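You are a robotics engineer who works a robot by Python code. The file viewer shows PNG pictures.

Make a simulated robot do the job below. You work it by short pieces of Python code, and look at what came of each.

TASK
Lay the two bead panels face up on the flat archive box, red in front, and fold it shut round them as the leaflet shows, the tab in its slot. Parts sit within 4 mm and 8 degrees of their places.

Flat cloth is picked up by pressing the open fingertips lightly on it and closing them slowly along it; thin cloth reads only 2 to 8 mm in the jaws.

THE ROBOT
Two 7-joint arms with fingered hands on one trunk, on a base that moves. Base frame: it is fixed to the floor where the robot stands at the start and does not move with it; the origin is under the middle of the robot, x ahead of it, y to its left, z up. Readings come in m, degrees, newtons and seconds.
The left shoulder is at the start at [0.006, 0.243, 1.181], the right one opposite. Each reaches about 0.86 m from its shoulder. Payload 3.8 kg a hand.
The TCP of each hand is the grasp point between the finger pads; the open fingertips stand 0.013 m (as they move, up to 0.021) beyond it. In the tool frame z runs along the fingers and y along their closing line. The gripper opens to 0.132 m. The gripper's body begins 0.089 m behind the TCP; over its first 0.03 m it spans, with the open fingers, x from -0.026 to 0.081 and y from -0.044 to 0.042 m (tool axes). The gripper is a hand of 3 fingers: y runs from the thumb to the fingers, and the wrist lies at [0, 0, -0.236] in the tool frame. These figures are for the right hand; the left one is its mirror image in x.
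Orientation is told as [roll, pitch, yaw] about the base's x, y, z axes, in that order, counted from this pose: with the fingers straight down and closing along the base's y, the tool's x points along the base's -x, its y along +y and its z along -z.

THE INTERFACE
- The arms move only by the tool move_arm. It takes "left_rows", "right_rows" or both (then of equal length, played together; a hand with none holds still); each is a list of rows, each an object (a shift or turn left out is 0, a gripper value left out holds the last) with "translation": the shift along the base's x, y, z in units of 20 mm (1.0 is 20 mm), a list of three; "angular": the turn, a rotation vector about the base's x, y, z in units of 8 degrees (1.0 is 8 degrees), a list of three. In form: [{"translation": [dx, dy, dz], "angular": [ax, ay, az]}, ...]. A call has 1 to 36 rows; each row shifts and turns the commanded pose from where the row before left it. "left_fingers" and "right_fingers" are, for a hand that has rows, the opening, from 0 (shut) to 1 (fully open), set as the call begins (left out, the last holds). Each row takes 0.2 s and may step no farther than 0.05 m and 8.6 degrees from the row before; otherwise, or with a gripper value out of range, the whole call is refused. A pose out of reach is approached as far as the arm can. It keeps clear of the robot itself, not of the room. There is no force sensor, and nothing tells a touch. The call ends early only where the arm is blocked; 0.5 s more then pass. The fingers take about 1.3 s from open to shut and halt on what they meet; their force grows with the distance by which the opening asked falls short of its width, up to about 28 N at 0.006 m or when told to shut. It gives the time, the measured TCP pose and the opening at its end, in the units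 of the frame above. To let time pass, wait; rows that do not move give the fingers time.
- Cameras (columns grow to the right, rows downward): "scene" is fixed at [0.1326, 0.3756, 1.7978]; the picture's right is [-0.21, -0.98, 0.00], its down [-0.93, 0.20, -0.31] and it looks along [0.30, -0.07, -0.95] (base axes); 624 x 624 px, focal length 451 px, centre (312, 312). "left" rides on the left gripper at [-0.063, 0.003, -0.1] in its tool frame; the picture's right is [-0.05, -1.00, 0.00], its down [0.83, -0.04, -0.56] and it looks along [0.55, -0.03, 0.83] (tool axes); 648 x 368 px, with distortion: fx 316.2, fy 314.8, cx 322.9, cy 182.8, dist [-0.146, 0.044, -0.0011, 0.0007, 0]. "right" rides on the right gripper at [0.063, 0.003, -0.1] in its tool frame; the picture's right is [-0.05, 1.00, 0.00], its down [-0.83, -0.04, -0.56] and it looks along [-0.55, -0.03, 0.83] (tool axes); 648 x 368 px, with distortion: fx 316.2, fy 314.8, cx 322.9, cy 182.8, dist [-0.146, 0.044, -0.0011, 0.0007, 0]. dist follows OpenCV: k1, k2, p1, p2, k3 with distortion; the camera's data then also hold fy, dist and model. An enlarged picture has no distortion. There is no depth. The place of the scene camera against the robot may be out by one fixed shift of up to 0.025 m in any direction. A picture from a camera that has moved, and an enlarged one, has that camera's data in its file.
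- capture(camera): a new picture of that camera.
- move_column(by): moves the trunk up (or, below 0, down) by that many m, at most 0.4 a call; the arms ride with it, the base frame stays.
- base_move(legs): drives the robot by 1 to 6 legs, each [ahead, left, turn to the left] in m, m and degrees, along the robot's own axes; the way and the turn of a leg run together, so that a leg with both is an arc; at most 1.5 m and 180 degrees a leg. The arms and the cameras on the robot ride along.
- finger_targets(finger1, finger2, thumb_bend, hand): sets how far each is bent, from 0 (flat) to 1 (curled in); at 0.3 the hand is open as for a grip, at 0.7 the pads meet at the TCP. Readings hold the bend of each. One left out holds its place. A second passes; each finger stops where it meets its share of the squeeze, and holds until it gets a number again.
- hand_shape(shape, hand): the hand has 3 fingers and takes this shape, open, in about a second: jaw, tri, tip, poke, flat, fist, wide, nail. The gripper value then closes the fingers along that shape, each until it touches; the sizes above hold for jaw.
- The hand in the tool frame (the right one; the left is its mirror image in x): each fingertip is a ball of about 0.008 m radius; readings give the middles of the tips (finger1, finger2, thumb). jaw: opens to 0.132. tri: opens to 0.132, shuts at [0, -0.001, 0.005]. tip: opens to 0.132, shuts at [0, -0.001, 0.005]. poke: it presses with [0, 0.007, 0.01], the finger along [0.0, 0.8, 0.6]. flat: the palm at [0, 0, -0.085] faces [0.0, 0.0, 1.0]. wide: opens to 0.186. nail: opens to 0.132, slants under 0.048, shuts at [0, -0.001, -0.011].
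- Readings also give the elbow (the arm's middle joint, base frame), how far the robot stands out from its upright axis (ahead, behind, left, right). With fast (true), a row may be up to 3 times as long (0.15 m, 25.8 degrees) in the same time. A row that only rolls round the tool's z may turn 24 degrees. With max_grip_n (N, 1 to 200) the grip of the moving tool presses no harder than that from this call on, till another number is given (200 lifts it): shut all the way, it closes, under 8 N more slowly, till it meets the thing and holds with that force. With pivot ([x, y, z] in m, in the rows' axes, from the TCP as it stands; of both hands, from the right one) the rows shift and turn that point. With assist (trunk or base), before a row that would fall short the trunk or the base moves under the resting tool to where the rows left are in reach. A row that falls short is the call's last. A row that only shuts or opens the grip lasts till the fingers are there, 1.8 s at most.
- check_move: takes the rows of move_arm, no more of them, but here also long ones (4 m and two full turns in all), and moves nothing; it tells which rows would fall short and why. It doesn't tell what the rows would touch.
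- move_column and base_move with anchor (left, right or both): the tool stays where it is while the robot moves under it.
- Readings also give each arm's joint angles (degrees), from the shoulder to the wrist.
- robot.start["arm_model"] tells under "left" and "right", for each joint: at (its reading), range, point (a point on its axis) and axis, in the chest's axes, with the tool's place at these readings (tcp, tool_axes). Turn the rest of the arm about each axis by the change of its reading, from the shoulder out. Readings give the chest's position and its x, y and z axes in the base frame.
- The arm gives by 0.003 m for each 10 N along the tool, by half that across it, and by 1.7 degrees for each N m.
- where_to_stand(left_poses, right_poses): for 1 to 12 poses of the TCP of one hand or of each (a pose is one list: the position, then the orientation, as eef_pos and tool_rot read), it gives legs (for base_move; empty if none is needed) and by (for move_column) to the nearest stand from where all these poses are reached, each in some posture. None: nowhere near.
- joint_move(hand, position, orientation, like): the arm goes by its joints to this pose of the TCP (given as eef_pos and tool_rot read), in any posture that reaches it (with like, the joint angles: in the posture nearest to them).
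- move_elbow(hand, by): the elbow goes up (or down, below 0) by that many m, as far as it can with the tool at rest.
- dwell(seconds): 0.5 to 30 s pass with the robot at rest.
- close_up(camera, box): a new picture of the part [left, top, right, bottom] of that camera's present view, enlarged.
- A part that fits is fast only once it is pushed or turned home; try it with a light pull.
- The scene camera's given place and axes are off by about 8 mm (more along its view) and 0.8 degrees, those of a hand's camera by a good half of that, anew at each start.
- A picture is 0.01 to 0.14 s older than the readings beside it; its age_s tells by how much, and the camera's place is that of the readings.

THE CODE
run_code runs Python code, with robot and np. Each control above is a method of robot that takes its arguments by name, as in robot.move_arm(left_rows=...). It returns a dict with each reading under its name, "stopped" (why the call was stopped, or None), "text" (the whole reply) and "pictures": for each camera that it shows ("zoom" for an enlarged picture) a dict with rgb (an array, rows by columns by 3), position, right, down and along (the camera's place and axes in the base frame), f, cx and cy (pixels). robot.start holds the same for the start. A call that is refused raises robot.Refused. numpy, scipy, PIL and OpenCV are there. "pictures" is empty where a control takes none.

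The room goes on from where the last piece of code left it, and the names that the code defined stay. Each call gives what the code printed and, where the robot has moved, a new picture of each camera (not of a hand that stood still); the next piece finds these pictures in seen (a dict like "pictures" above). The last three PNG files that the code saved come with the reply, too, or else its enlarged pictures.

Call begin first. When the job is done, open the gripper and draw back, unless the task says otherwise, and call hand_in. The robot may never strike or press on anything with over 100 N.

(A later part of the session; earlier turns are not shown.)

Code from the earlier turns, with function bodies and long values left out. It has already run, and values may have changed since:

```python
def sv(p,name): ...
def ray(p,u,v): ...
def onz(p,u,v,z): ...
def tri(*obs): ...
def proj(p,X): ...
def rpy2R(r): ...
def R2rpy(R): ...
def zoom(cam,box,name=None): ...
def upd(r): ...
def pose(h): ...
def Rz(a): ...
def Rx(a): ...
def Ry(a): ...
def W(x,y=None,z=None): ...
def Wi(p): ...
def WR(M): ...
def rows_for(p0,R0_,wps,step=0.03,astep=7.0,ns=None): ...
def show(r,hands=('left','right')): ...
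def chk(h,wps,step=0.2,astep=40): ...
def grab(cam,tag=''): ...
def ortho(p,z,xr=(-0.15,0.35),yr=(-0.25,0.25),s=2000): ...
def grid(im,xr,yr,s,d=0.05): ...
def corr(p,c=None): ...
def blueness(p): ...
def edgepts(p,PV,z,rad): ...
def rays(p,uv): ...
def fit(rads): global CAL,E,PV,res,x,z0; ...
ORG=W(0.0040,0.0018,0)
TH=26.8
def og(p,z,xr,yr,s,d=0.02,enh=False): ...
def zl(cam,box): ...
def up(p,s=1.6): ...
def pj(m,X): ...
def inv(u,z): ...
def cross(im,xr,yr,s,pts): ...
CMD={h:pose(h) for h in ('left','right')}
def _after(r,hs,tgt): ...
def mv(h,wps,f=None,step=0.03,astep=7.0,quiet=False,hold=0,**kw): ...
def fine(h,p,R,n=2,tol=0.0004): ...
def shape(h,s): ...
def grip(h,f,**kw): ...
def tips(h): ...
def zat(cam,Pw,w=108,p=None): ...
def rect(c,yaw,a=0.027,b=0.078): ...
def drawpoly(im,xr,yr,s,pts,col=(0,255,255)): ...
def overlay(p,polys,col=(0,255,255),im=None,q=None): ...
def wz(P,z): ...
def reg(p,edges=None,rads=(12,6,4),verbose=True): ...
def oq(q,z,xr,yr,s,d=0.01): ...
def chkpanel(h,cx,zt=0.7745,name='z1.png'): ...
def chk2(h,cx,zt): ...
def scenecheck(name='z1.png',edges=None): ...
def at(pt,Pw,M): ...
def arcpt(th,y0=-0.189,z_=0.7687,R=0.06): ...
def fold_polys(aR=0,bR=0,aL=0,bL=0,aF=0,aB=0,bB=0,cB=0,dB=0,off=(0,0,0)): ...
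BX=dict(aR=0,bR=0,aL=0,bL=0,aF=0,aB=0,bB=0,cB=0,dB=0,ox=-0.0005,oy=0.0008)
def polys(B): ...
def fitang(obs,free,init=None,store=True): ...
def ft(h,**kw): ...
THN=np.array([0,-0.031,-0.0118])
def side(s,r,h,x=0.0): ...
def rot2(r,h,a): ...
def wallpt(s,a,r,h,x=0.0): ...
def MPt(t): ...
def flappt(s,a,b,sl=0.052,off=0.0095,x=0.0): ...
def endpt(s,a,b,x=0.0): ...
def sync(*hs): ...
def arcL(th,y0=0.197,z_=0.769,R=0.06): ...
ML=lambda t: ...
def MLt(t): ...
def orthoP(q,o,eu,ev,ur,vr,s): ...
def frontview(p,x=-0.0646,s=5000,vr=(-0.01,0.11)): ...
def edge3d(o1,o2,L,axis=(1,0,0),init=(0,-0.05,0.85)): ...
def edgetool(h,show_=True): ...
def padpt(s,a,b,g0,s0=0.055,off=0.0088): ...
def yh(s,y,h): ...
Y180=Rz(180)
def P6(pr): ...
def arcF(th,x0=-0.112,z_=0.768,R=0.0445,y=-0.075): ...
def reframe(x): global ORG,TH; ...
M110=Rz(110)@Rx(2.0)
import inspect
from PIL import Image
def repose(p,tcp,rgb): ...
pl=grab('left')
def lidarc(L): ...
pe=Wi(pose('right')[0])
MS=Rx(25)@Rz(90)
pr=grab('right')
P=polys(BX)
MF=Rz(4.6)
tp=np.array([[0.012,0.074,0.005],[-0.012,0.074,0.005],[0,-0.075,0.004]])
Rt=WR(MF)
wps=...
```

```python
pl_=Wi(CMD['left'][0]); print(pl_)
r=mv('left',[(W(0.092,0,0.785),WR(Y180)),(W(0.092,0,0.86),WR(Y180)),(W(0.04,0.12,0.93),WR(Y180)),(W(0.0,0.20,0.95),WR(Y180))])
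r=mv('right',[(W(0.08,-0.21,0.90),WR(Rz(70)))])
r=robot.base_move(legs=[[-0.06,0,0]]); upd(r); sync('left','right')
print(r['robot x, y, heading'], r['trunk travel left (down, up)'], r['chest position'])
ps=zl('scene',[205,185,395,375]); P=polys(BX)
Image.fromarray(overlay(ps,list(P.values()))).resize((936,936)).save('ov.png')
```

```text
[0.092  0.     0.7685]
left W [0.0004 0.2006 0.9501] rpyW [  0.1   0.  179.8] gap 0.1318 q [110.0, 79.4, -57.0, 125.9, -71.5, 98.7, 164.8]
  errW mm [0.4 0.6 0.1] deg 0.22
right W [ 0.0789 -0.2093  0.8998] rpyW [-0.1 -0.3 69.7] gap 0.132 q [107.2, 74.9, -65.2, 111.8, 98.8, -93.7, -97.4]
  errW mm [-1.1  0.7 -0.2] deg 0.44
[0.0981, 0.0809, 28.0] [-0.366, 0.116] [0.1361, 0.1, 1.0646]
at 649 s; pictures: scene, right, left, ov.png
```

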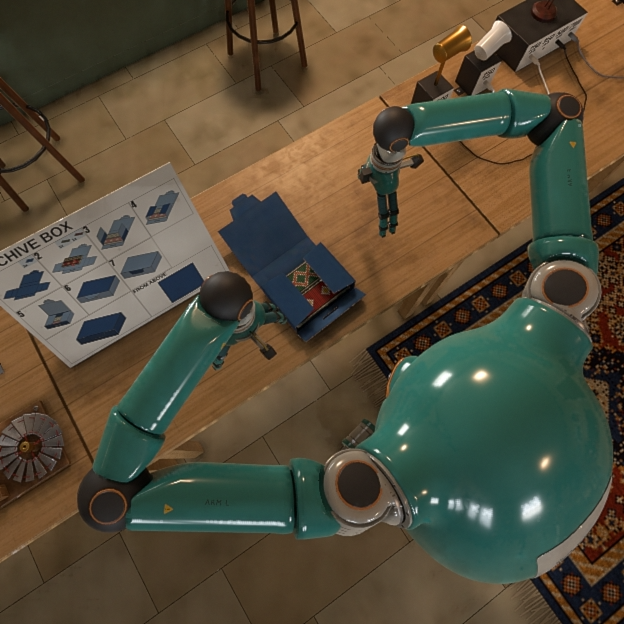

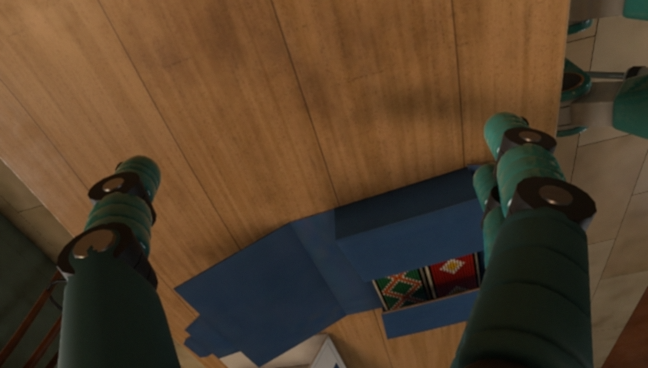

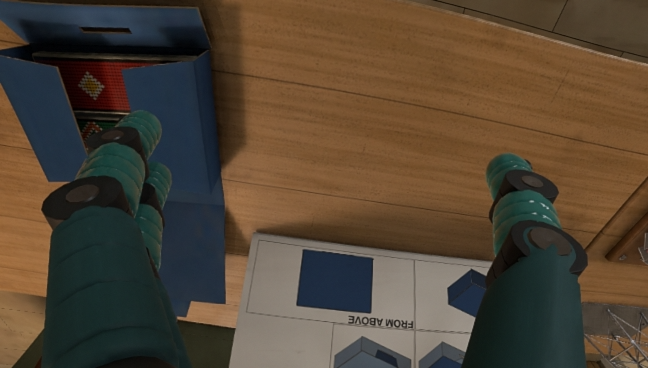

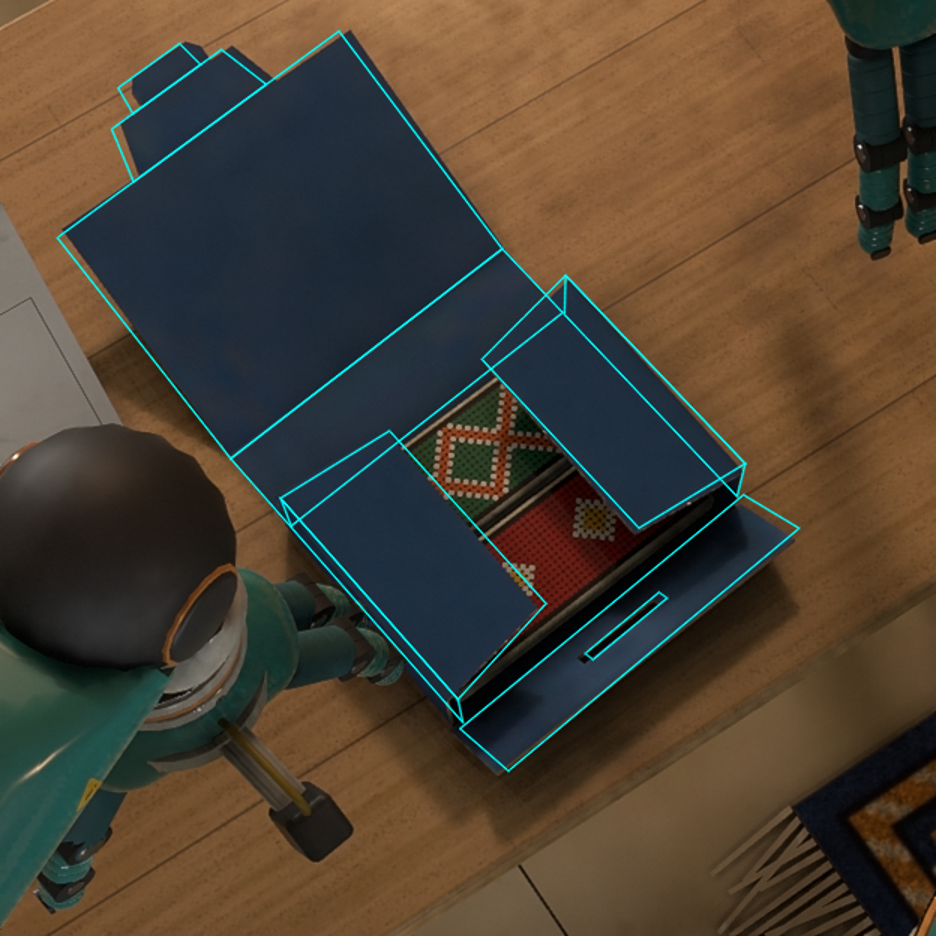

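```python
from scipy.optimize import least_squares
from scipy.ndimage import map_coordinates, gaussian_filter
import cv2
BX.setdefault('yaw',0.0)
def polys2(B):
    Q=polys(dict(B,ox=0,oy=0)); Rr=Rz(B.get('yaw',0))
    return {k:(np.array(v)@Rr.T+np.array([B['ox'],B['oy'],0])) for k,v in Q.items()}
def projW(q,X): return proj(q,np.array([W(*x) for x in np.atleast_2d(X)]))
def blueness(rgb):
    a=rgb.astype(float)+8
    return gaussian_filter((a[...,2]-a[...,0])/(a[...,2]+a[...,0]),0.7)
def efit(obs,free,init=None,rads=(10,5,3),store=False,n=12,verbose=True):
    B=dict(BX); B.update(init or {})
    prep=[(corr(p),blueness(p['rgb']),E) for p,E in obs]
    for rad in rads:
        Q=polys2(B); meas=[]
        for ip,(q,G,E) in enumerate(prep):
            for e in E:
                k,i,j=e[:3]; t0,t1=(e[3:5] if len(e)>3 else (0.1,0.9))
                c=projW(q,Q[k].mean(0))[0]
                for t in np.linspace(t0,t1,n):
                    X=Q[k][i]*(1-t)+Q[k][j]*t; X2=X+0.01*(Q[k][j]-Q[k][i])
                    u,u2=projW(q,np.array([X,X2])); d=(u2-u)/np.linalg.norm(u2-u); nn=np.array([-d[1],d[0]])
                    if nn@(u-c)<0: nn=-nn
                    s=np.arange(-rad,rad+.01,0.25); pts=u+s[:,None]*nn
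                    if (pts<1).any() or (pts[:,0]>G.shape[1]-2).any() or (pts[:,1]>G.shape[0]-2).any(): continue
                    v=map_coordinates(G,[pts[:,1],pts[:,0]],order=1); g=-(v[4:]-v[:-4])
                    m=g.argmax()
                    if g[m]<0.03: continue
                    meas.append((ip,k,i,j,t,pts[m+2],nn))
        def res(x):
            B2=dict(B); B2.update(dict(zip(free,x*sc))); Q=polys2(B2); out=[]
            for ip,k,i,j,t,uv,nn in meas:
                X=Q[k][i]*(1-t)+Q[k][j]*t; q=prep[ip][0]
                dist=np.linalg.norm(W(*X)-q['position'])
                out.append((projW(q,X)[0]-uv)@nn*dist/q['f']*1000)
            return np.array(out)
        sc=np.array([0.001 if f in('ox','oy') else 1 for f in free])
        s=least_squares(res,np.array([B[f] for f in free])/sc,loss='soft_l1',f_scale=0.5)
        B.update(dict(zip(free,s.x*sc)))
    if verbose: print('efit',len(meas),{f:round(float(v),2) for f,v in zip(free,s.x)},'med mm',np.median(abs(s.fun)).round(2))
    if store: BX.update(B)
    return B
def ovs(p,B=None,name='ov.png',keys=None,k=1.5,flip=False):
    Q=polys2(B or BX); im=overlay(p,[v for kk,v in Q.items() if keys is None or kk in keys])
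    if flip: im=im[::-1,::-1]
    Image.fromarray(np.ascontiguousarray(im)).resize((int(im.shape[1]*k),int(im.shape[0]*k))).save(name)
Es=[('lid',1,2),('lid',3,0,0.05,0.6),('lid',2,3,0.03,0.22),('lid',2,3,0.78,0.97),('tab',2,3,0.2,0.8),('F',2,3),('F',1,2),('F',3,0),('Rf',2,3,0.2,0.9),('Lf',2,3,0.2,0.9),('Rf',0,1)]
Bs=efit([(ps,Es)],['ox','oy','yaw','bB','aF'],init=dict(yaw=-1.5))
ovs(ps,Bs)
pr=grab('right'); pl=grab('left')
Br=efit([(pr,[('lid',1,2),('B',1,2),('lid',2,3,0.03,0.22),('Rw',0,1),('lid',3,0,0.3,0.9),('B',3,0)])],['ox','oy','yaw','bB'],init=Bs)
ovs(pr,Br,'ov2.png',k=2)
Bl=efit([(pl,[('lid',3,0),('B',3,0),('F',2,3,0.1,0.9),('F',3,0),('Lw',0,1),('lid',2,3,0.8,0.97)])],['ox','oy','yaw','aF'],init=Bs)
ovs(pl,Bl,'ov3.png',k=2)
```

```text
Traceback (most recent call last):
  File "code127", line 50, in <module>
    Bs=efit([(ps,Es)],['ox','oy','yaw','bB','aF'],init=dict(yaw=-1.5))
  File "code127", line 17, in efit
    Q=polys2(B); meas=[]
  File "code127", line 7, in polys2
    Q=polys(dict(B,ox=0,oy=0)); Rr=Rz(B.get('yaw',0))
  File "code43", line 4, in polys
    d={k:v for k,v in B.items() if k not in('ox','oy')}; return fold_polys(**d,off=(B['ox'],B['oy'],0))
                                                                ~~~~~~~~~~^^^^^^^^^^^^^^^^^^^^^^^^^^^^^
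TypeError: fold_polys() got an unexpected keyword argument 'yaw'
at 649 s; pictures: none, as the robot has not moved
```

```python
def polys2(B):
    Q=polys({k:(0 if k in('ox','oy') else v) for k,v in B.items() if k!='yaw'}); Rr=Rz(B.get('yaw',0))
    return {k:(np.array(v)@Rr.T+np.array([B['ox'],B['oy'],0])) for k,v in Q.items()}
Bs=efit([(ps,Es)],['ox','oy','yaw','bB','aF'],init=dict(yaw=-1.5))
ovs(ps,Bs)
pr=grab('right'); pl=grab('left')
Br=efit([(pr,[('lid',1,2),('B',1,2),('lid',2,3,0.03,0.22),('Rw',0,1),('lid',3,0,0.3,0.9),('B',3,0)])],['ox','oy','yaw','bB'],init=Bs)
ovs(pr,Br,'ov2.png',k=2)
Bl=efit([(pl,[('lid',3,0),('B',3,0),('F',2,3,0.1,0.9),('F',3,0),('Lw',0,1),('lid',2,3,0.8,0.97)])],['ox','oy','yaw','aF'],init=Bs)
ovs(pl,Bl,'ov3.png',k=2)
```

```text
efit 132 {'ox': -2.96, 'oy': 2.32, 'yaw': -1.66, 'bB': 20.98, 'aF': 36.34} med mm 0.2
efit 72 {'ox': -5.4, 'oy': 1.67, 'yaw': -1.88, 'bB': 21.66} med mm 0.24
efit 67 {'ox': -4.64, 'oy': 1.89, 'yaw': -2.3, 'aF': 36.25} med mm 0.44
at 649 s; pictures: ov.png, ov2.png, ov3.png
```

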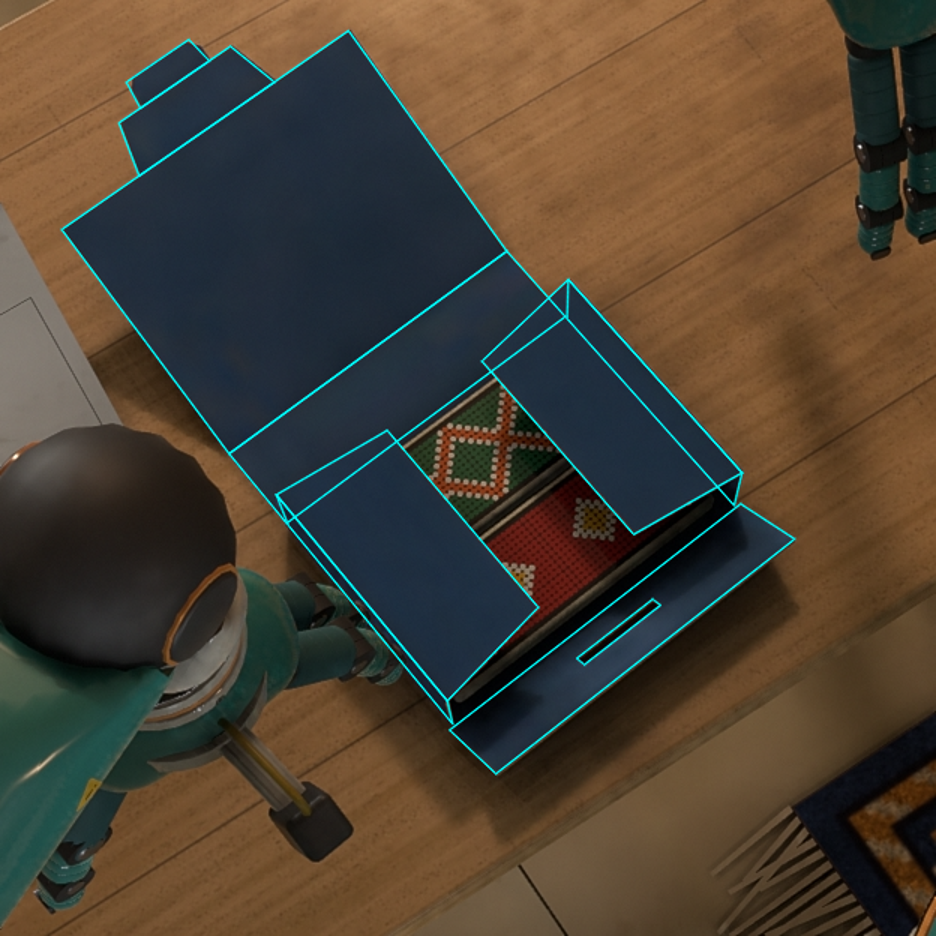

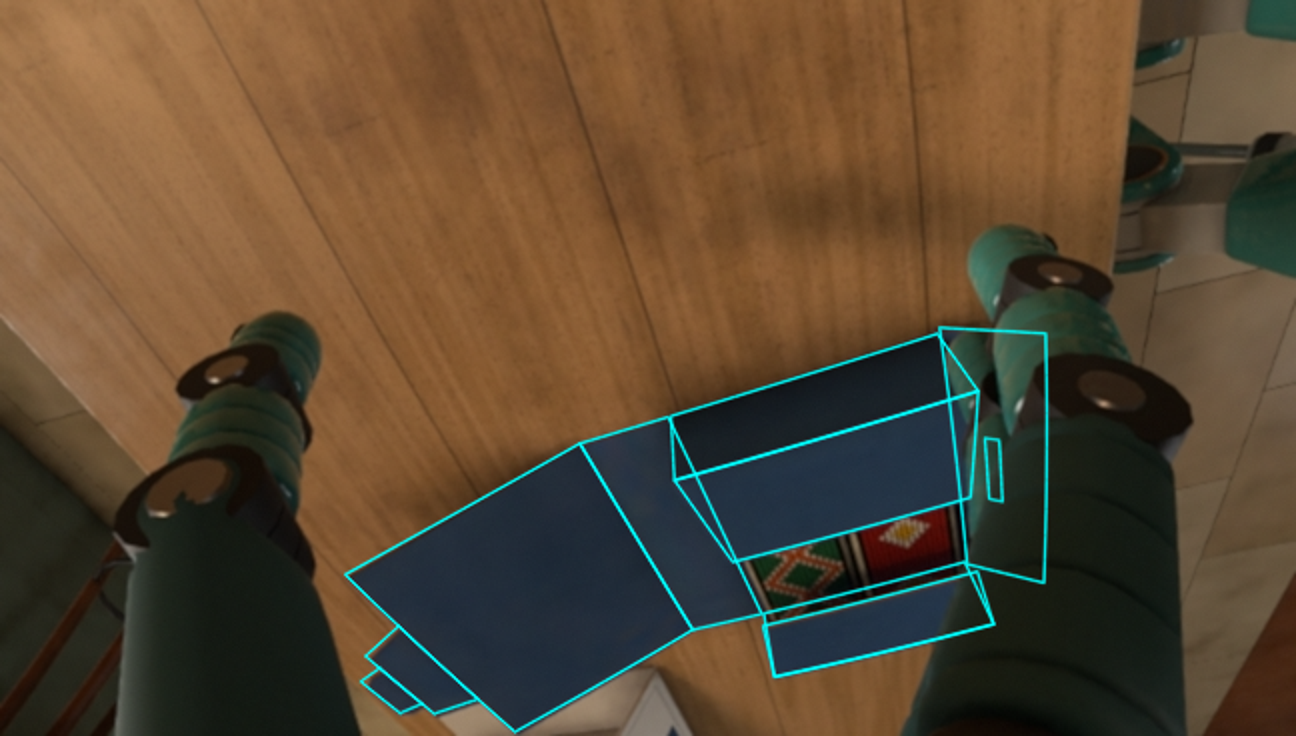

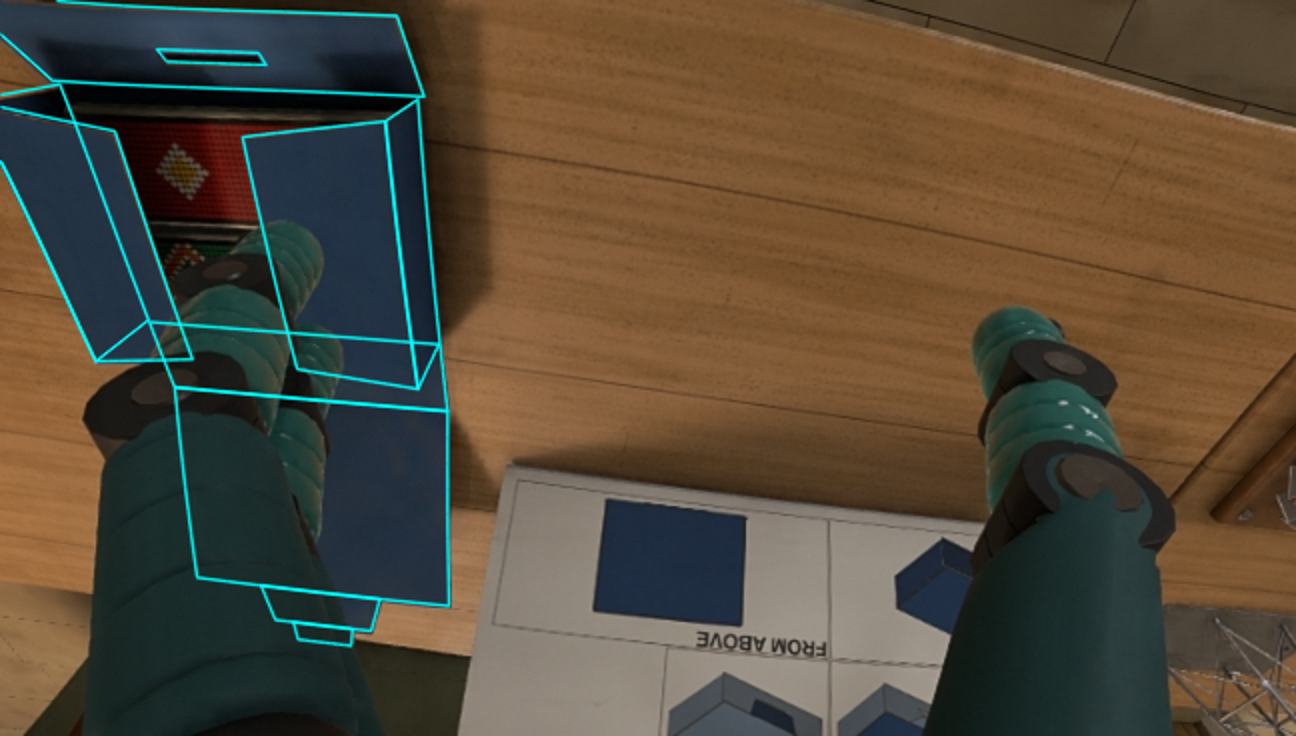

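```python
def refr(dx,dy,yaw):
    o=W(dx,dy,0.0); ex=W(dx+np.cos(np.radians(yaw)),dy+np.sin(np.radians(yaw)),0.0)
    reframe(np.array([dx,dy,np.radians(yaw),0.0])); BX.update(ox=0,oy=0,yaw=0)
    assert np.allclose(W(0,0,0),o,atol=1e-4) and np.allclose(W(1,0,0),ex,atol=1e-4),(W(0,0,0),o,W(1,0,0),ex)
    print('ORG',ORG,'TH',TH)
refr(-0.0045,0.0019,-1.8); BX['bB']=21.3
wl=[(W(0.03,0.08,0.93),WR(Y180)),(W(0.090,0,0.87),WR(Y180)),(W(0.090,0,0.785),WR(Y180))]
c=chk('left',wl)
wr=[(W(-0.06,-0.16,0.89),WR(Rz(30))),(W(-0.13,-0.03,0.87),WR(MF)),(W(-0.13,0,0.80),WR(MF))]
c=chk('right',wr)
```

```text
ORG [0.5014 0.2946 0.    ] TH 26.29894217470634
every row is in reach
left fingertips at the last pose, as now bent (base frame): [[0.604, 0.262, 0.78], [0.625, 0.272, 0.78], [0.548, 0.401, 0.781]]
every row is in reach
right fingertips at the last pose, as now bent (base frame): [[0.335, 0.294, 0.797], [0.356, 0.307, 0.797], [0.423, 0.173, 0.798]]
at 649 s; pictures: scene
```

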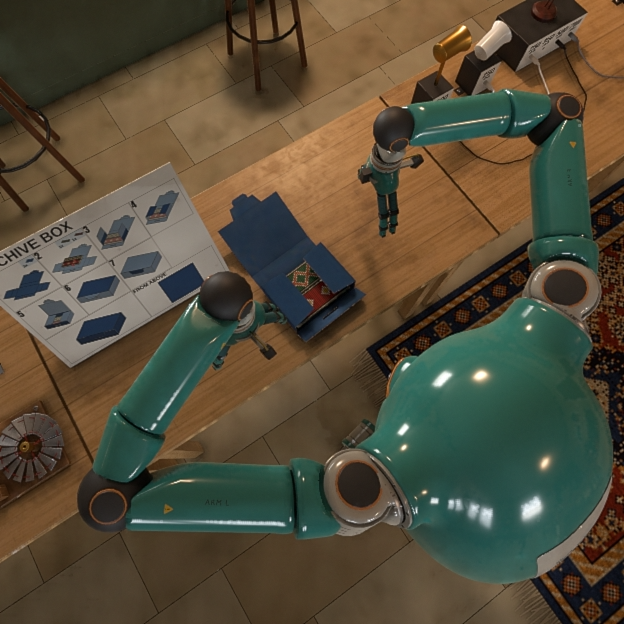

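```python
wl=[(W(0.03,0.08,0.93),WR(Y180)),(W(0.092,0,0.87),WR(Y180)),(W(0.092,0,0.785),WR(Y180))]
r=mv('left',wl); print(tips('left'))
r=mv('left',[(W(0.092,0,0.776),WR(Y180)),(W(0.092,0,0.7695),WR(Y180))]); print(tips('left'))
wr=[(W(-0.06,-0.16,0.89),WR(Rz(30))),(W(-0.13,-0.03,0.87),WR(MF)),(W(-0.13,0,0.80),WR(MF)),(W(-0.125,0,0.7865),WR(MF))]
r=mv('right',wr); print(tips('right'))
```

```text
left W [ 0.0917 -0.0005  0.7869] rpyW [ -0.1  -0.2 179.9] gap 0.1318 q [110.1, 33.5, -76.5, 78.1, -93.0, 86.1, 156.7]
  errW mm [-0.3 -0.5  1.9] deg 0.24
[[ 0.0798 -0.0745  0.7815]
 [ 0.104  -0.0754  0.7814]
 [ 0.0919  0.0743  0.7832]]
left W [ 0.0926 -0.0004  0.7742] rpyW [  0.1   0.  179.9] gap 0.1318 q [109.0, 33.2, -76.9, 77.8, -93.9, 84.8, 156.5]
  errW mm [ 0.6 -0.4  4.7] deg 0.14
[[ 0.0807 -0.0743  0.769 ]
 [ 0.1049 -0.0753  0.769 ]
 [ 0.0927  0.0744  0.7703]]
right W [-0.127   0.0004  0.7877] rpyW [-0.1 -0.1  4.8] gap 0.132 q [111.3, 37.7, -80.7, 124.5, 84.3, -84.8, 18.2]
  errW mm [-2.   0.4  1.2] deg 0.25
[[-0.1449  0.0732  0.7829]
 [-0.121   0.0751  0.7818]
 [-0.1205 -0.0745  0.784 ]]
at 657 s; pictures: scene, right, left
```

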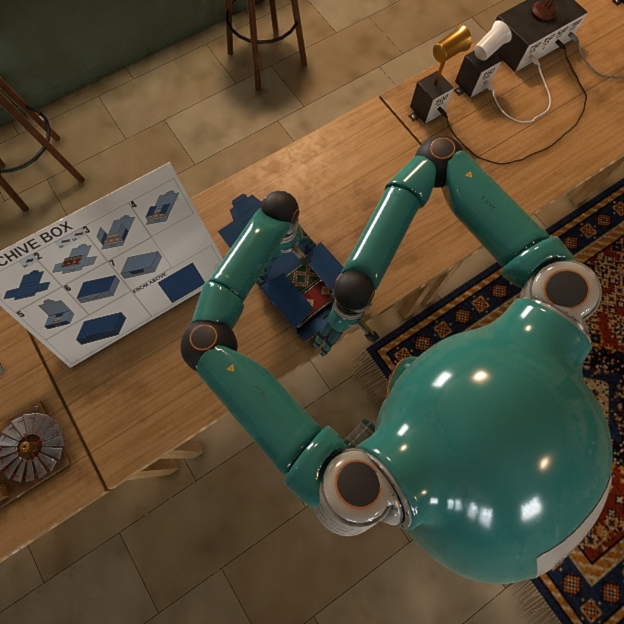

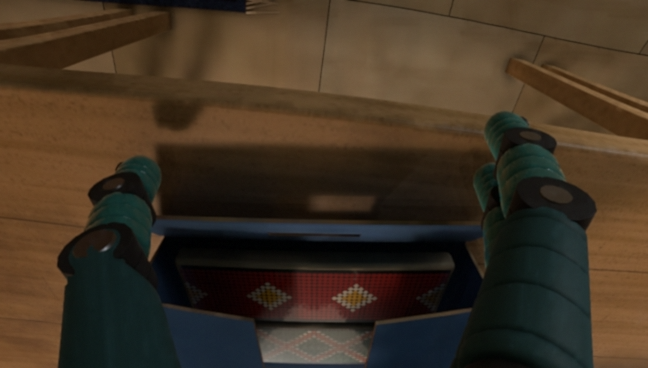

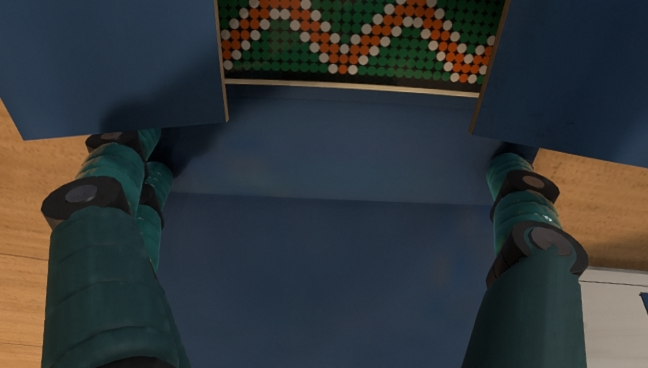

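```python
def fw(a,extra=0):
    t=np.radians(a); xe=-0.066-0.0443*np.cos(t)-0.0012*np.sin(t); he=0.0443*np.sin(t)
    return (W(xe-0.008-0.006+extra,0,0.7615+he-0.007+0.005),WR(MF))
r=mv('right',[fw(a) for a in (36,42,48,54,60,66,72,78,84,88)]+[fw(90,0.0005)])
print(tips('right')); print(tips('left'))
pf=zl('right',[60,60,590,361]); ovs(pf,dict(BX,aF=90),keys=['F','slot','Rf','Lf'],k=1.5,flip=True)
```

```text
right W [-0.081   0.0002  0.8072] rpyW [ 0.1 -0.1  4.6] gap 0.1303 q [112.5, 40.2, -78.4, 117.8, 87.8, -85.7, 9.3]
  errW mm [-0.3  0.2  3.4] deg 0.14
[[-0.0987  0.073   0.8026]
 [-0.0748  0.0749  0.8016]
 [-0.0752 -0.0747  0.8039]]
[[ 0.0808 -0.0747  0.769 ]
 [ 0.1048 -0.0748  0.7694]
 [ 0.0929  0.0741  0.7703]]
at 659 s; pictures: scene, right, ov.png
```

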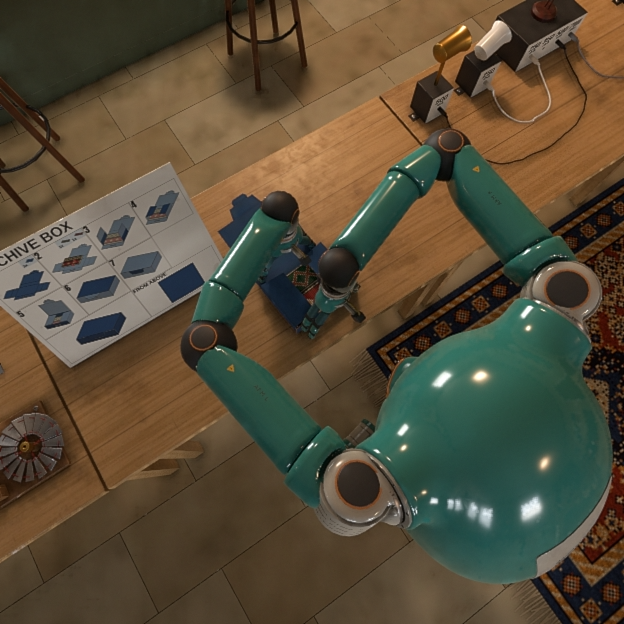

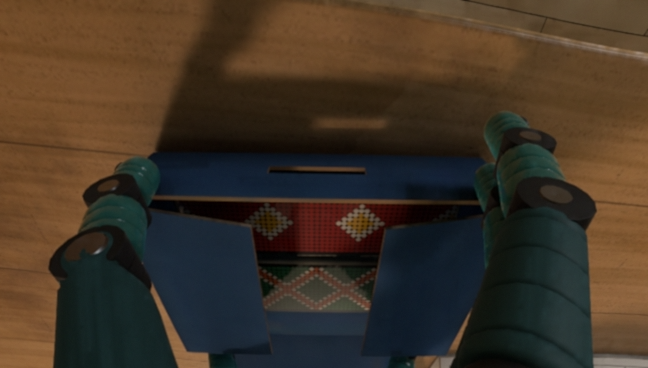

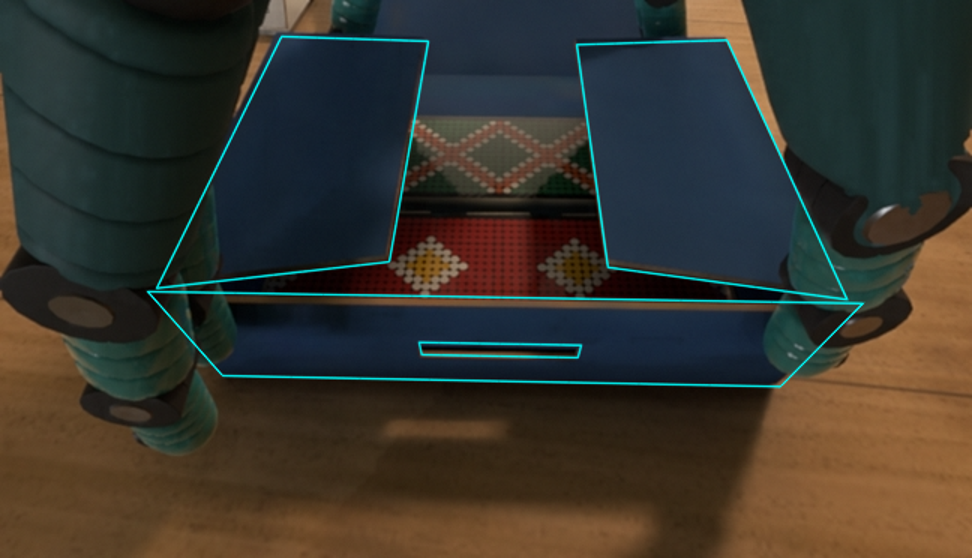

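```python
import time
t0=time.time()
r=mv('right',[fw(90,0.0015)],quiet=True)
for i in range(4): r=robot.dwell(seconds=30); upd(r)
print(time.time()-t0, tips('right'))
pf0=zl('right',[60,60,590,361])
r=mv('right',[fw(80),fw(70),fw(60),(W(-0.125,0,0.80),WR(MF))])
r=robot.dwell(seconds=1); upd(r)
pf=zl('right',[60,60,590,361])
B1=efit([(pf,[('F',0,1,0.25,0.85),('Rf',2,3,0.1,0.9),('Lf',2,3,0.1,0.9)])],['ox','oy'],init=dict(aF=68))
ovs(pf,B1,keys=['F','slot','Rf','Lf'],k=1.5,flip=True)
```

```text
270.76316833496094 [[-0.0986  0.073   0.8021]
 [-0.0747  0.0749  0.801 ]
 [-0.074  -0.0743  0.8031]]
right W [-0.1269 -0.001   0.8018] rpyW [ 0.1 -0.3  4.8] gap 0.132 q [112.3, 38.2, -79.7, 124.9, 86.0, -85.2, 18.2]
  errW mm [-1.9 -1.   1.8] deg 0.37
efit 32 {'ox': 0.24, 'oy': -2.61} med mm 1.0
at 782 s; pictures: scene, right, ov.png
```

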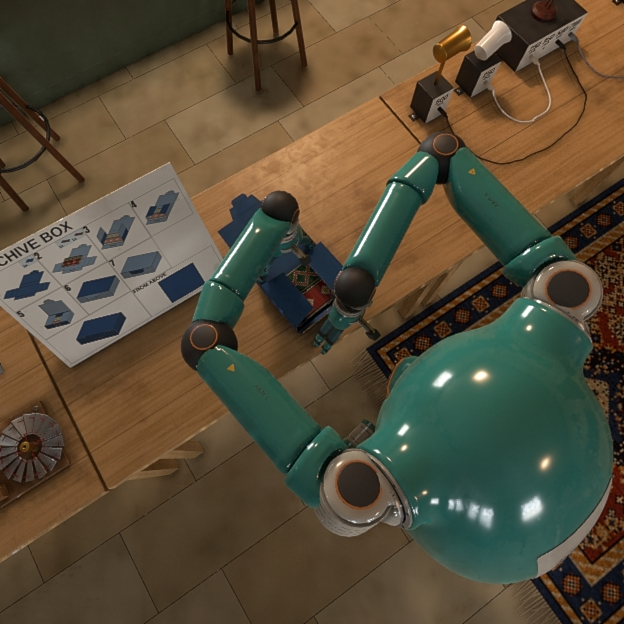

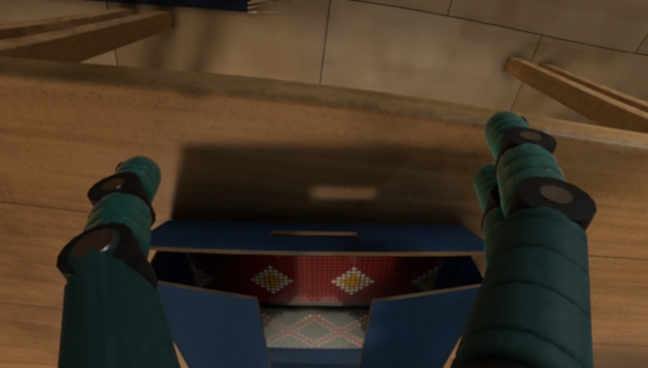

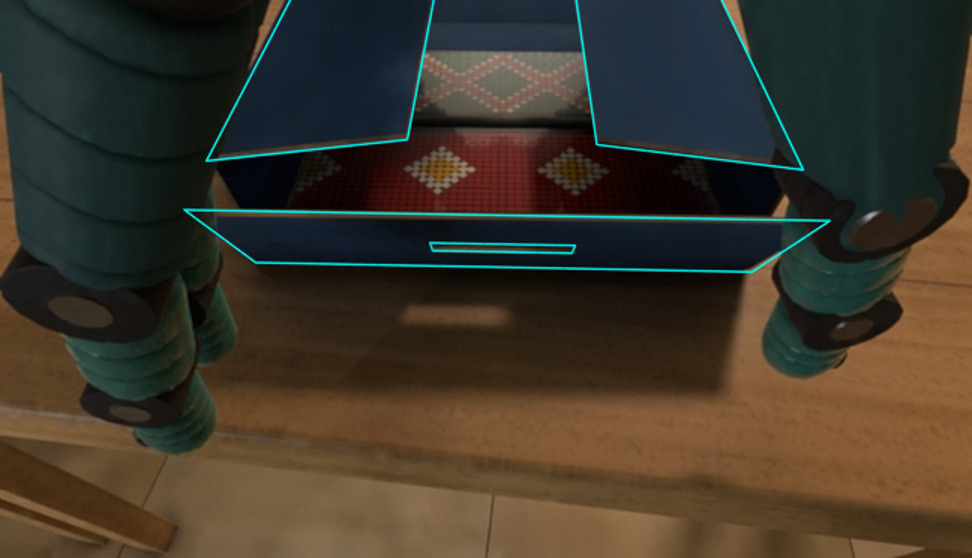

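```python
BX['aF']=68
for h_,wps in (('left',[(W(0.092,0,0.90),WR(Y180)),(W(0.25,0,0.88),WR(Y180)),(W(0.255,0,0.805),WR(Y180))]),
               ('left',[(W(0.092,0,0.90),WR(Y180)),(W(0.20,0,0.88),WR(Y180)),(W(0.22,0,0.86),WR(Y180)),(W(0.17,0,0.92),WR(Y180)),(W(0.08,0,0.95),WR(Y180)),(W(0.0,0,0.94),WR(Y180))])):
    c=chk(h_,wps)
def rpy(R):
    from scipy.spatial.transform import Rotation as Rot
    return Rot.from_matrix(R@np.diag([-1,1,-1]).T).as_euler('xyz',degrees=True)
print(rpy(pose('left')[1]), r['left_tool_rot'])
ws=robot.where_to_stand(left_poses=[list(W(0.255,0,0.805))+list(rpy(WR(Y180)))],right_poses=[list(W(-0.098,0,0.80))+list(rpy(WR(MF)))])
print(ws['text'])
```

```text
left hand would fall short: row 2, 3 (row 2: the arm is stretched; short by 0.041 m and 0.0 degrees; no clear posture reaches the last pose from here; it does with the base 0.1 m ahead and 0.0 to the left; it does with the tool turned by [13.0, -27.0, 0.0] degrees about the base axes; with assist the robot looks for a place from which the rows are in reach)
left fingertips at the last pose, as now bent (base frame): [[0.75, 0.335, 0.796], [0.772, 0.346, 0.796], [0.695, 0.473, 0.797]]
left hand would fall short: row 3 (row 3: the arm is stretched; short by 0.013 m and 0.0 degrees; the last pose is in reach with the trunk moved by -0.05 m; with assist the robot looks for a place from which the rows are in reach)
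left fingertips at the last pose, as now bent (base frame): [[0.522, 0.222, 0.931], [0.543, 0.233, 0.931], [0.467, 0.36, 0.932]]
[   0.     0.  -153.8] [0.0, 0.0, -153.8]
legs: [[0.075, 0.0, 0.0], [0.0, 0.0, -30.0]]
by: 0.0
at 782 s; pictures: scene
```

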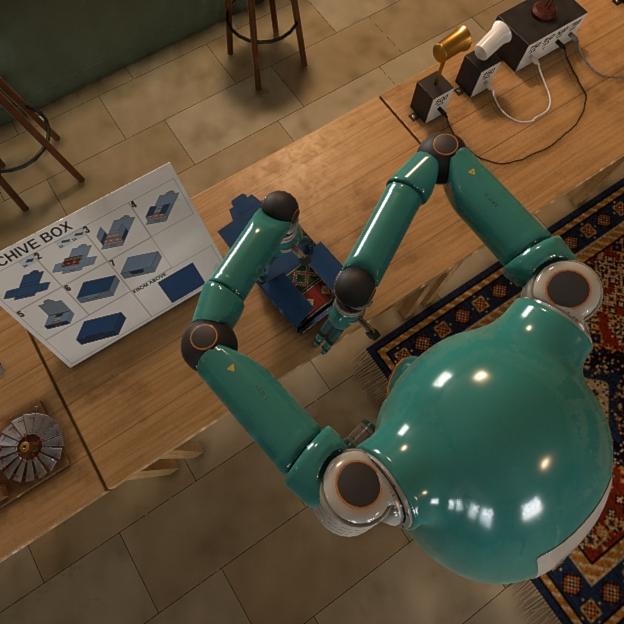

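```python
r=mv('left',[(W(0.092,0,0.785),WR(Y180)),(W(0.092,0,0.87),WR(Y180)),(W(0.03,0.10,0.92),WR(Y180)),(W(-0.02,0.19,0.90),WR(Rz(135)))],quiet=True)
MSL=Rx(-25)@Rz(90)
wl=[(W(-0.02,0.21,0.89),WR(Rx(-15)@Rz(100)))]
c=chk('left',wl); r=mv('left',wl)
r=mv('right',[(W(-0.125,0,0.87),WR(MF)),(W(-0.05,-0.16,0.88),WR(Rz(40))),(W(0.10,-0.18,0.86),WR(Rz(90)))])
shape('right','nail'); grip('right',0.34)
M90=Rz(90); yP=-0.068
def lidpt(a,b,s,off=0.0095):
    ta,tb=np.radians(a),np.radians(a+b)
    x=0.066+0.047*np.cos(ta)+s*np.cos(tb)+off*np.sin(tb); z=0.7615+0.047*np.sin(ta)+s*np.sin(tb)-off*np.cos(tb)
    return x,z
print(lidpt(0,21,0.128))
wps=[at(THN,(0.262,-0.14,0.86),M90),at(THN,(0.262,yP,0.83),M90),at(THN,(0.262,yP,0.795),M90)]
for a,b,s in [(0,21,.128),(10,33,.124),(20,42,.118),(29,50,.112),(50,50,.112),(70,50,.112),(91,50,.112)]:
    x,z=lidpt(a,b,s); wps.append(at(THN,(x,yP,z),M90))
c=chk('right',wps)
```

```text
every row is in reach
left fingertips at the last pose, as now bent (base frame): [[0.325, 0.438, 0.884], [0.338, 0.419, 0.891], [0.452, 0.517, 0.882]]
left W [-0.0218  0.2102  0.8911] rpyW [  2.3  15.  100.2] gap 0.132 q [92.5, 86.0, -53.3, 120.5, -73.8, 80.6, 66.0]
  errW mm [-1.8  0.2  1.1] deg 0.43
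right W [ 0.0996 -0.1813  0.8619] rpyW [ 0.2  0.  90.2] gap 0.1317 q [106.0, 62.4, -67.6, 94.2, 92.5, -92.7, -122.6]
  errW mm [-0.4 -1.3  1.9] deg 0.28
right gap 0.0412 bend [0.62, 0.62, 0.45] tips [[0.0125, 0.0278, -0.0128], [-0.012, 0.0275, -0.0113], [0.0004, -0.0296, -0.0115]]
(np.float64(0.23590279011232218), np.float64(0.7985020834900749))
every row is in reach
right fingertips at the last pose, as now bent (base frame): [[0.469, 0.19, 0.886], [0.458, 0.212, 0.885], [0.515, 0.227, 0.885]]
at 795 s; pictures: scene, right, left
```

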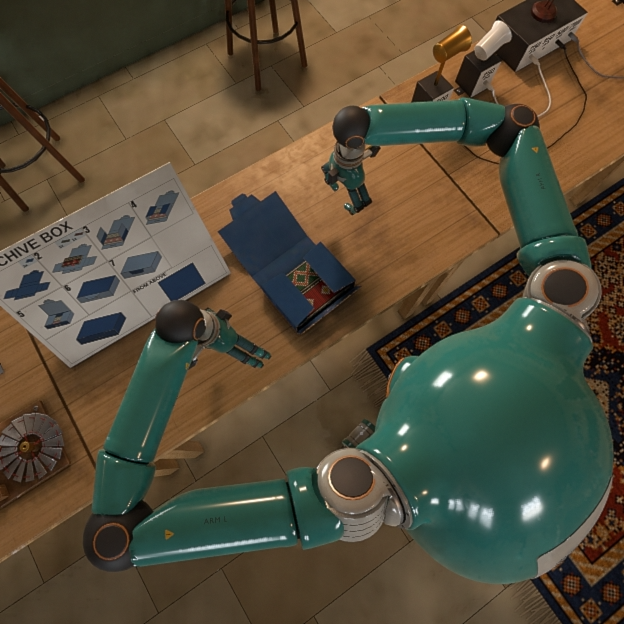

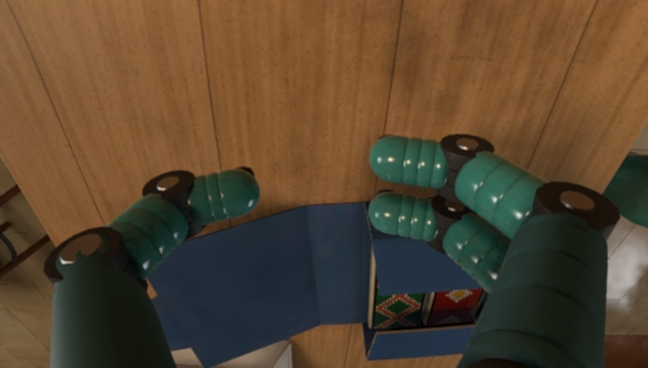

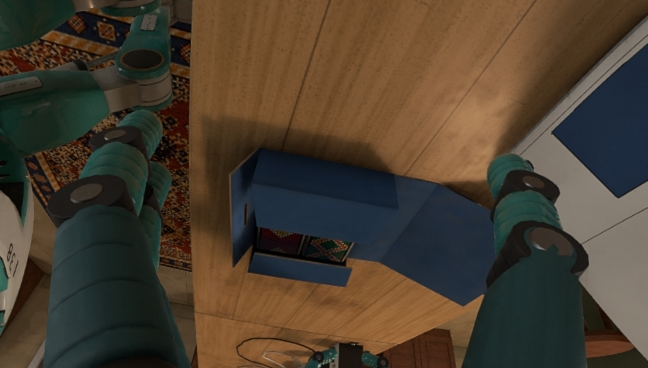

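```python
ft('right',finger1=0.12,finger2=0.12)
print(tips('right'))
```

```text
{'finger1': 0.12, 'finger2': 0.12} [[0.0119, 0.0545, 0.0006], [-0.0123, 0.0537, 0.0006], [-0.0006, -0.0326, -0.0116]] [0.43, 0.43, 0.96] None
[[ 0.0449 -0.1929  0.8616]
 [ 0.0457 -0.1687  0.8616]
 [ 0.1321 -0.1802  0.8735]]
at 796 s; pictures: scene, right
```

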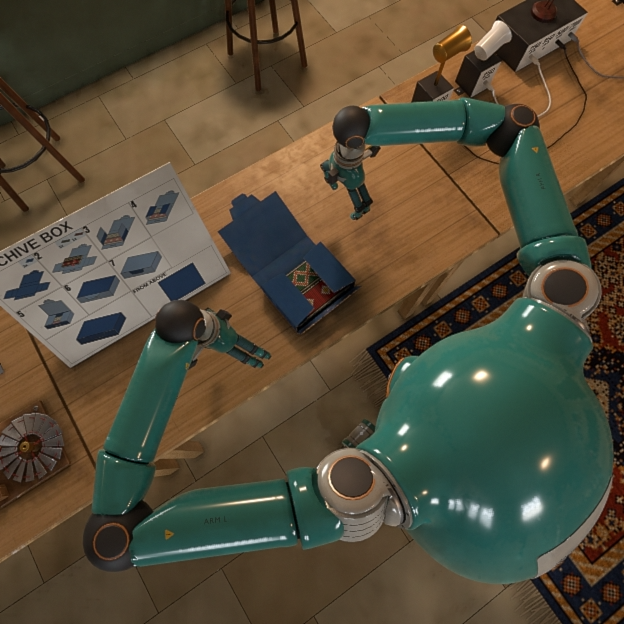

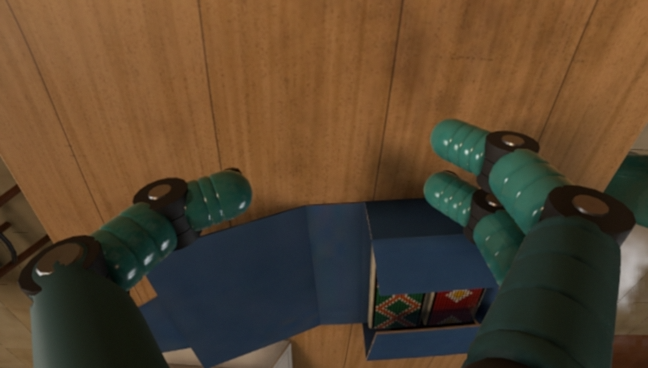

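```python
r=robot.dwell(seconds=1.5); upd(r); print(r['right_bend'], r['right_fingertips'])
ft('right',finger1=0.12,finger2=0.12)
r=robot.dwell(seconds=1.0); upd(r); print(r['right_bend'], r['right_fingertips'])
print(tips('right'))
```

```text
[0.2, 0.18, 1.0] [[0.0118, 0.0845, -0.0013], [-0.0114, 0.0864, -0.0012], [-0.0006, -0.0326, -0.0116]]
{'finger1': 0.12, 'finger2': 0.12} [[0.0116, 0.0929, -0.0053], [-0.0131, 0.0934, -0.0049], [-0.0006, -0.0326, -0.0116]] [0.12, 0.12, 0.42] None
[0.12, 0.12, 0.42] [[0.0116, 0.0929, -0.0053], [-0.0131, 0.0934, -0.0049], [-0.0006, -0.0326, -0.0116]]
[[ 0.0066 -0.1926  0.8676]
 [ 0.006  -0.1679  0.8672]
 [ 0.1321 -0.1802  0.8735]]
at 800 s; pictures: scene, right
```

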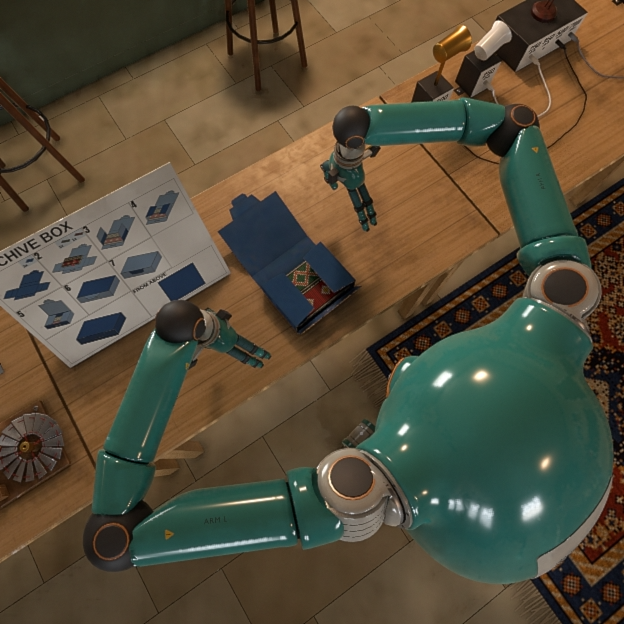

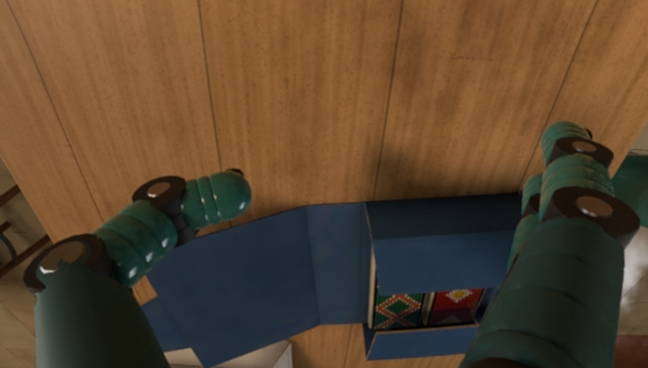

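```python
sync('right')
TH2=np.array([-0.0006,-0.0326,-0.0116])
wps=[at(TH2,(0.262,-0.14,0.86),M90),at(TH2,(0.262,yP,0.83),M90),at(TH2,(0.260,yP,0.792),M90),at(TH2,(0.245,yP,0.792),M90)]
r=mv('right',wps); print(tips('right'))
pr0=grab('right'); sv(pr0,'r0.png')
wps=[]
for a,b,s in [(0,21,.129),(5,27,.126),(10,33,.124),(15,38,.121),(20,42,.118)]:
    x,z=lidpt(a,b,s); wps.append(at(TH2,(x,yP,z),M90))
r=mv('right',wps); print(tips('right'))
pl=grab('left'); ovs(pl,dict(BX,aB=20,bB=42),k=2,flip=True)
```

```text
right W [ 0.2116 -0.0676  0.78  ] rpyW [-0.3 -0.1 90.1] gap 0.1101 q [110.2, 28.0, -74.0, 42.1, 86.7, -85.4, -140.7]
  errW mm [-0.8  1.  -0.4] deg 0.33
[[ 0.1187 -0.0794  0.7848]
 [ 0.1182 -0.0547  0.7844]
 [ 0.2441 -0.067   0.7918]]
right W [ 0.1405 -0.0688  0.8653] rpyW [-0.3 -0.2 90.1] gap 0.1106 q [113.6, 42.5, -70.9, 74.0, 90.7, -93.3, -121.8]
  errW mm [-0.8 -0.2 -0.4] deg 0.37
[[ 0.0476 -0.0806  0.8701]
 [ 0.0471 -0.0559  0.8698]
 [ 0.1731 -0.0682  0.8771]]
at 804 s; pictures: scene, right, r0.png, ov.png
```

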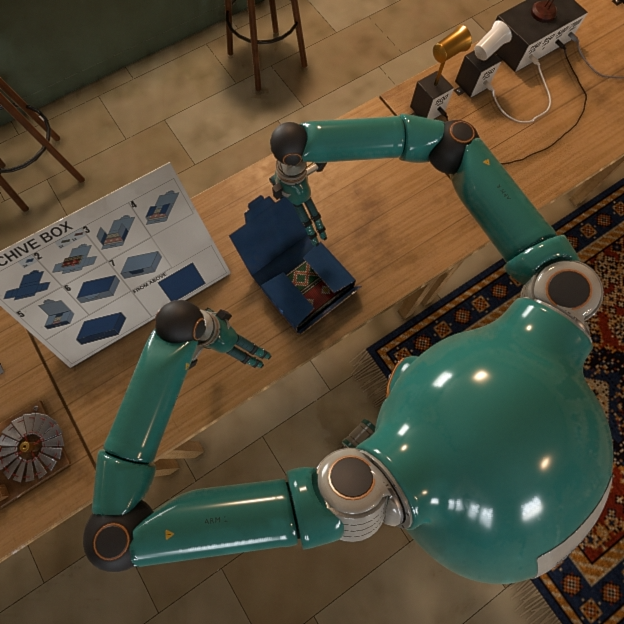

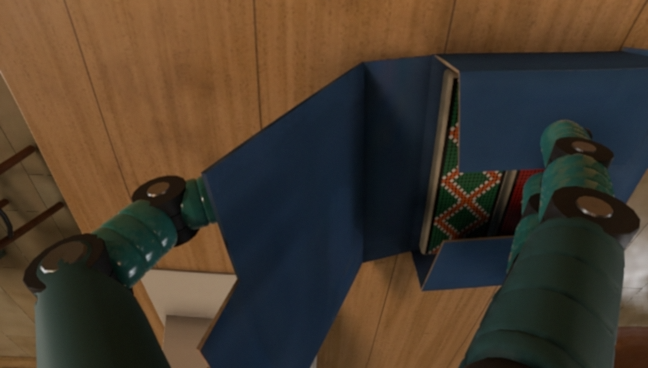

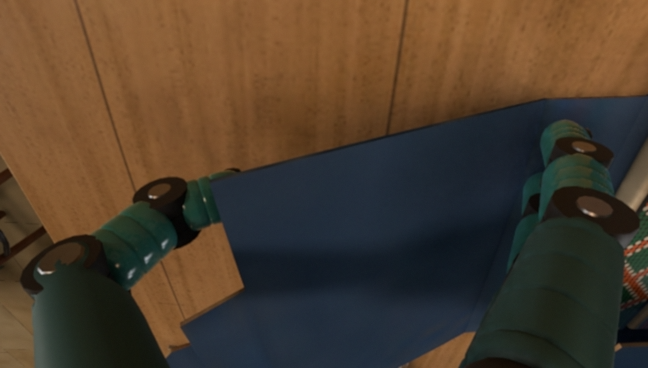

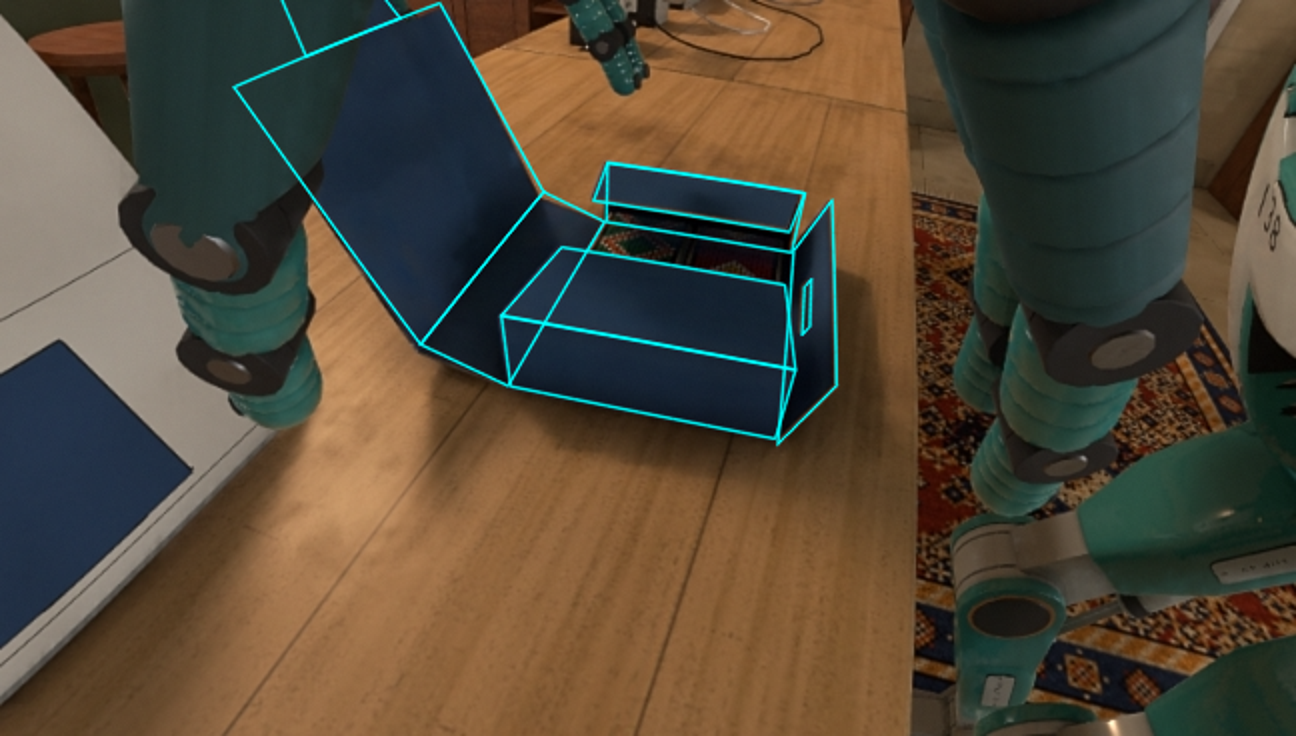

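```python
wps=[]
for a,b,s in [(24,46,.116),(29,50,.114),(36,50,.114),(43,50,.114),(50,50,.114)]:
    x,z=lidpt(a,b,s); wps.append(at(TH2,(x,yP,z),M90))
r=mv('right',wps); print(tips('right'))
pl=grab('left'); ovs(pl,dict(BX,aB=50,bB=50),k=2,flip=True)
```

```text
right W [ 0.0512 -0.0683  0.9003] rpyW [-0.4  0.  90. ] gap 0.1107 q [113.9, 50.4, -67.9, 98.0, 95.1, -96.1, -105.0]
  errW mm [-2.   0.3  0.5] deg 0.4
[[-0.0418 -0.0799  0.905 ]
 [-0.0422 -0.0552  0.9045]
 [ 0.0837 -0.0677  0.9121]]
at 805 s; pictures: scene, right, ov.png
```

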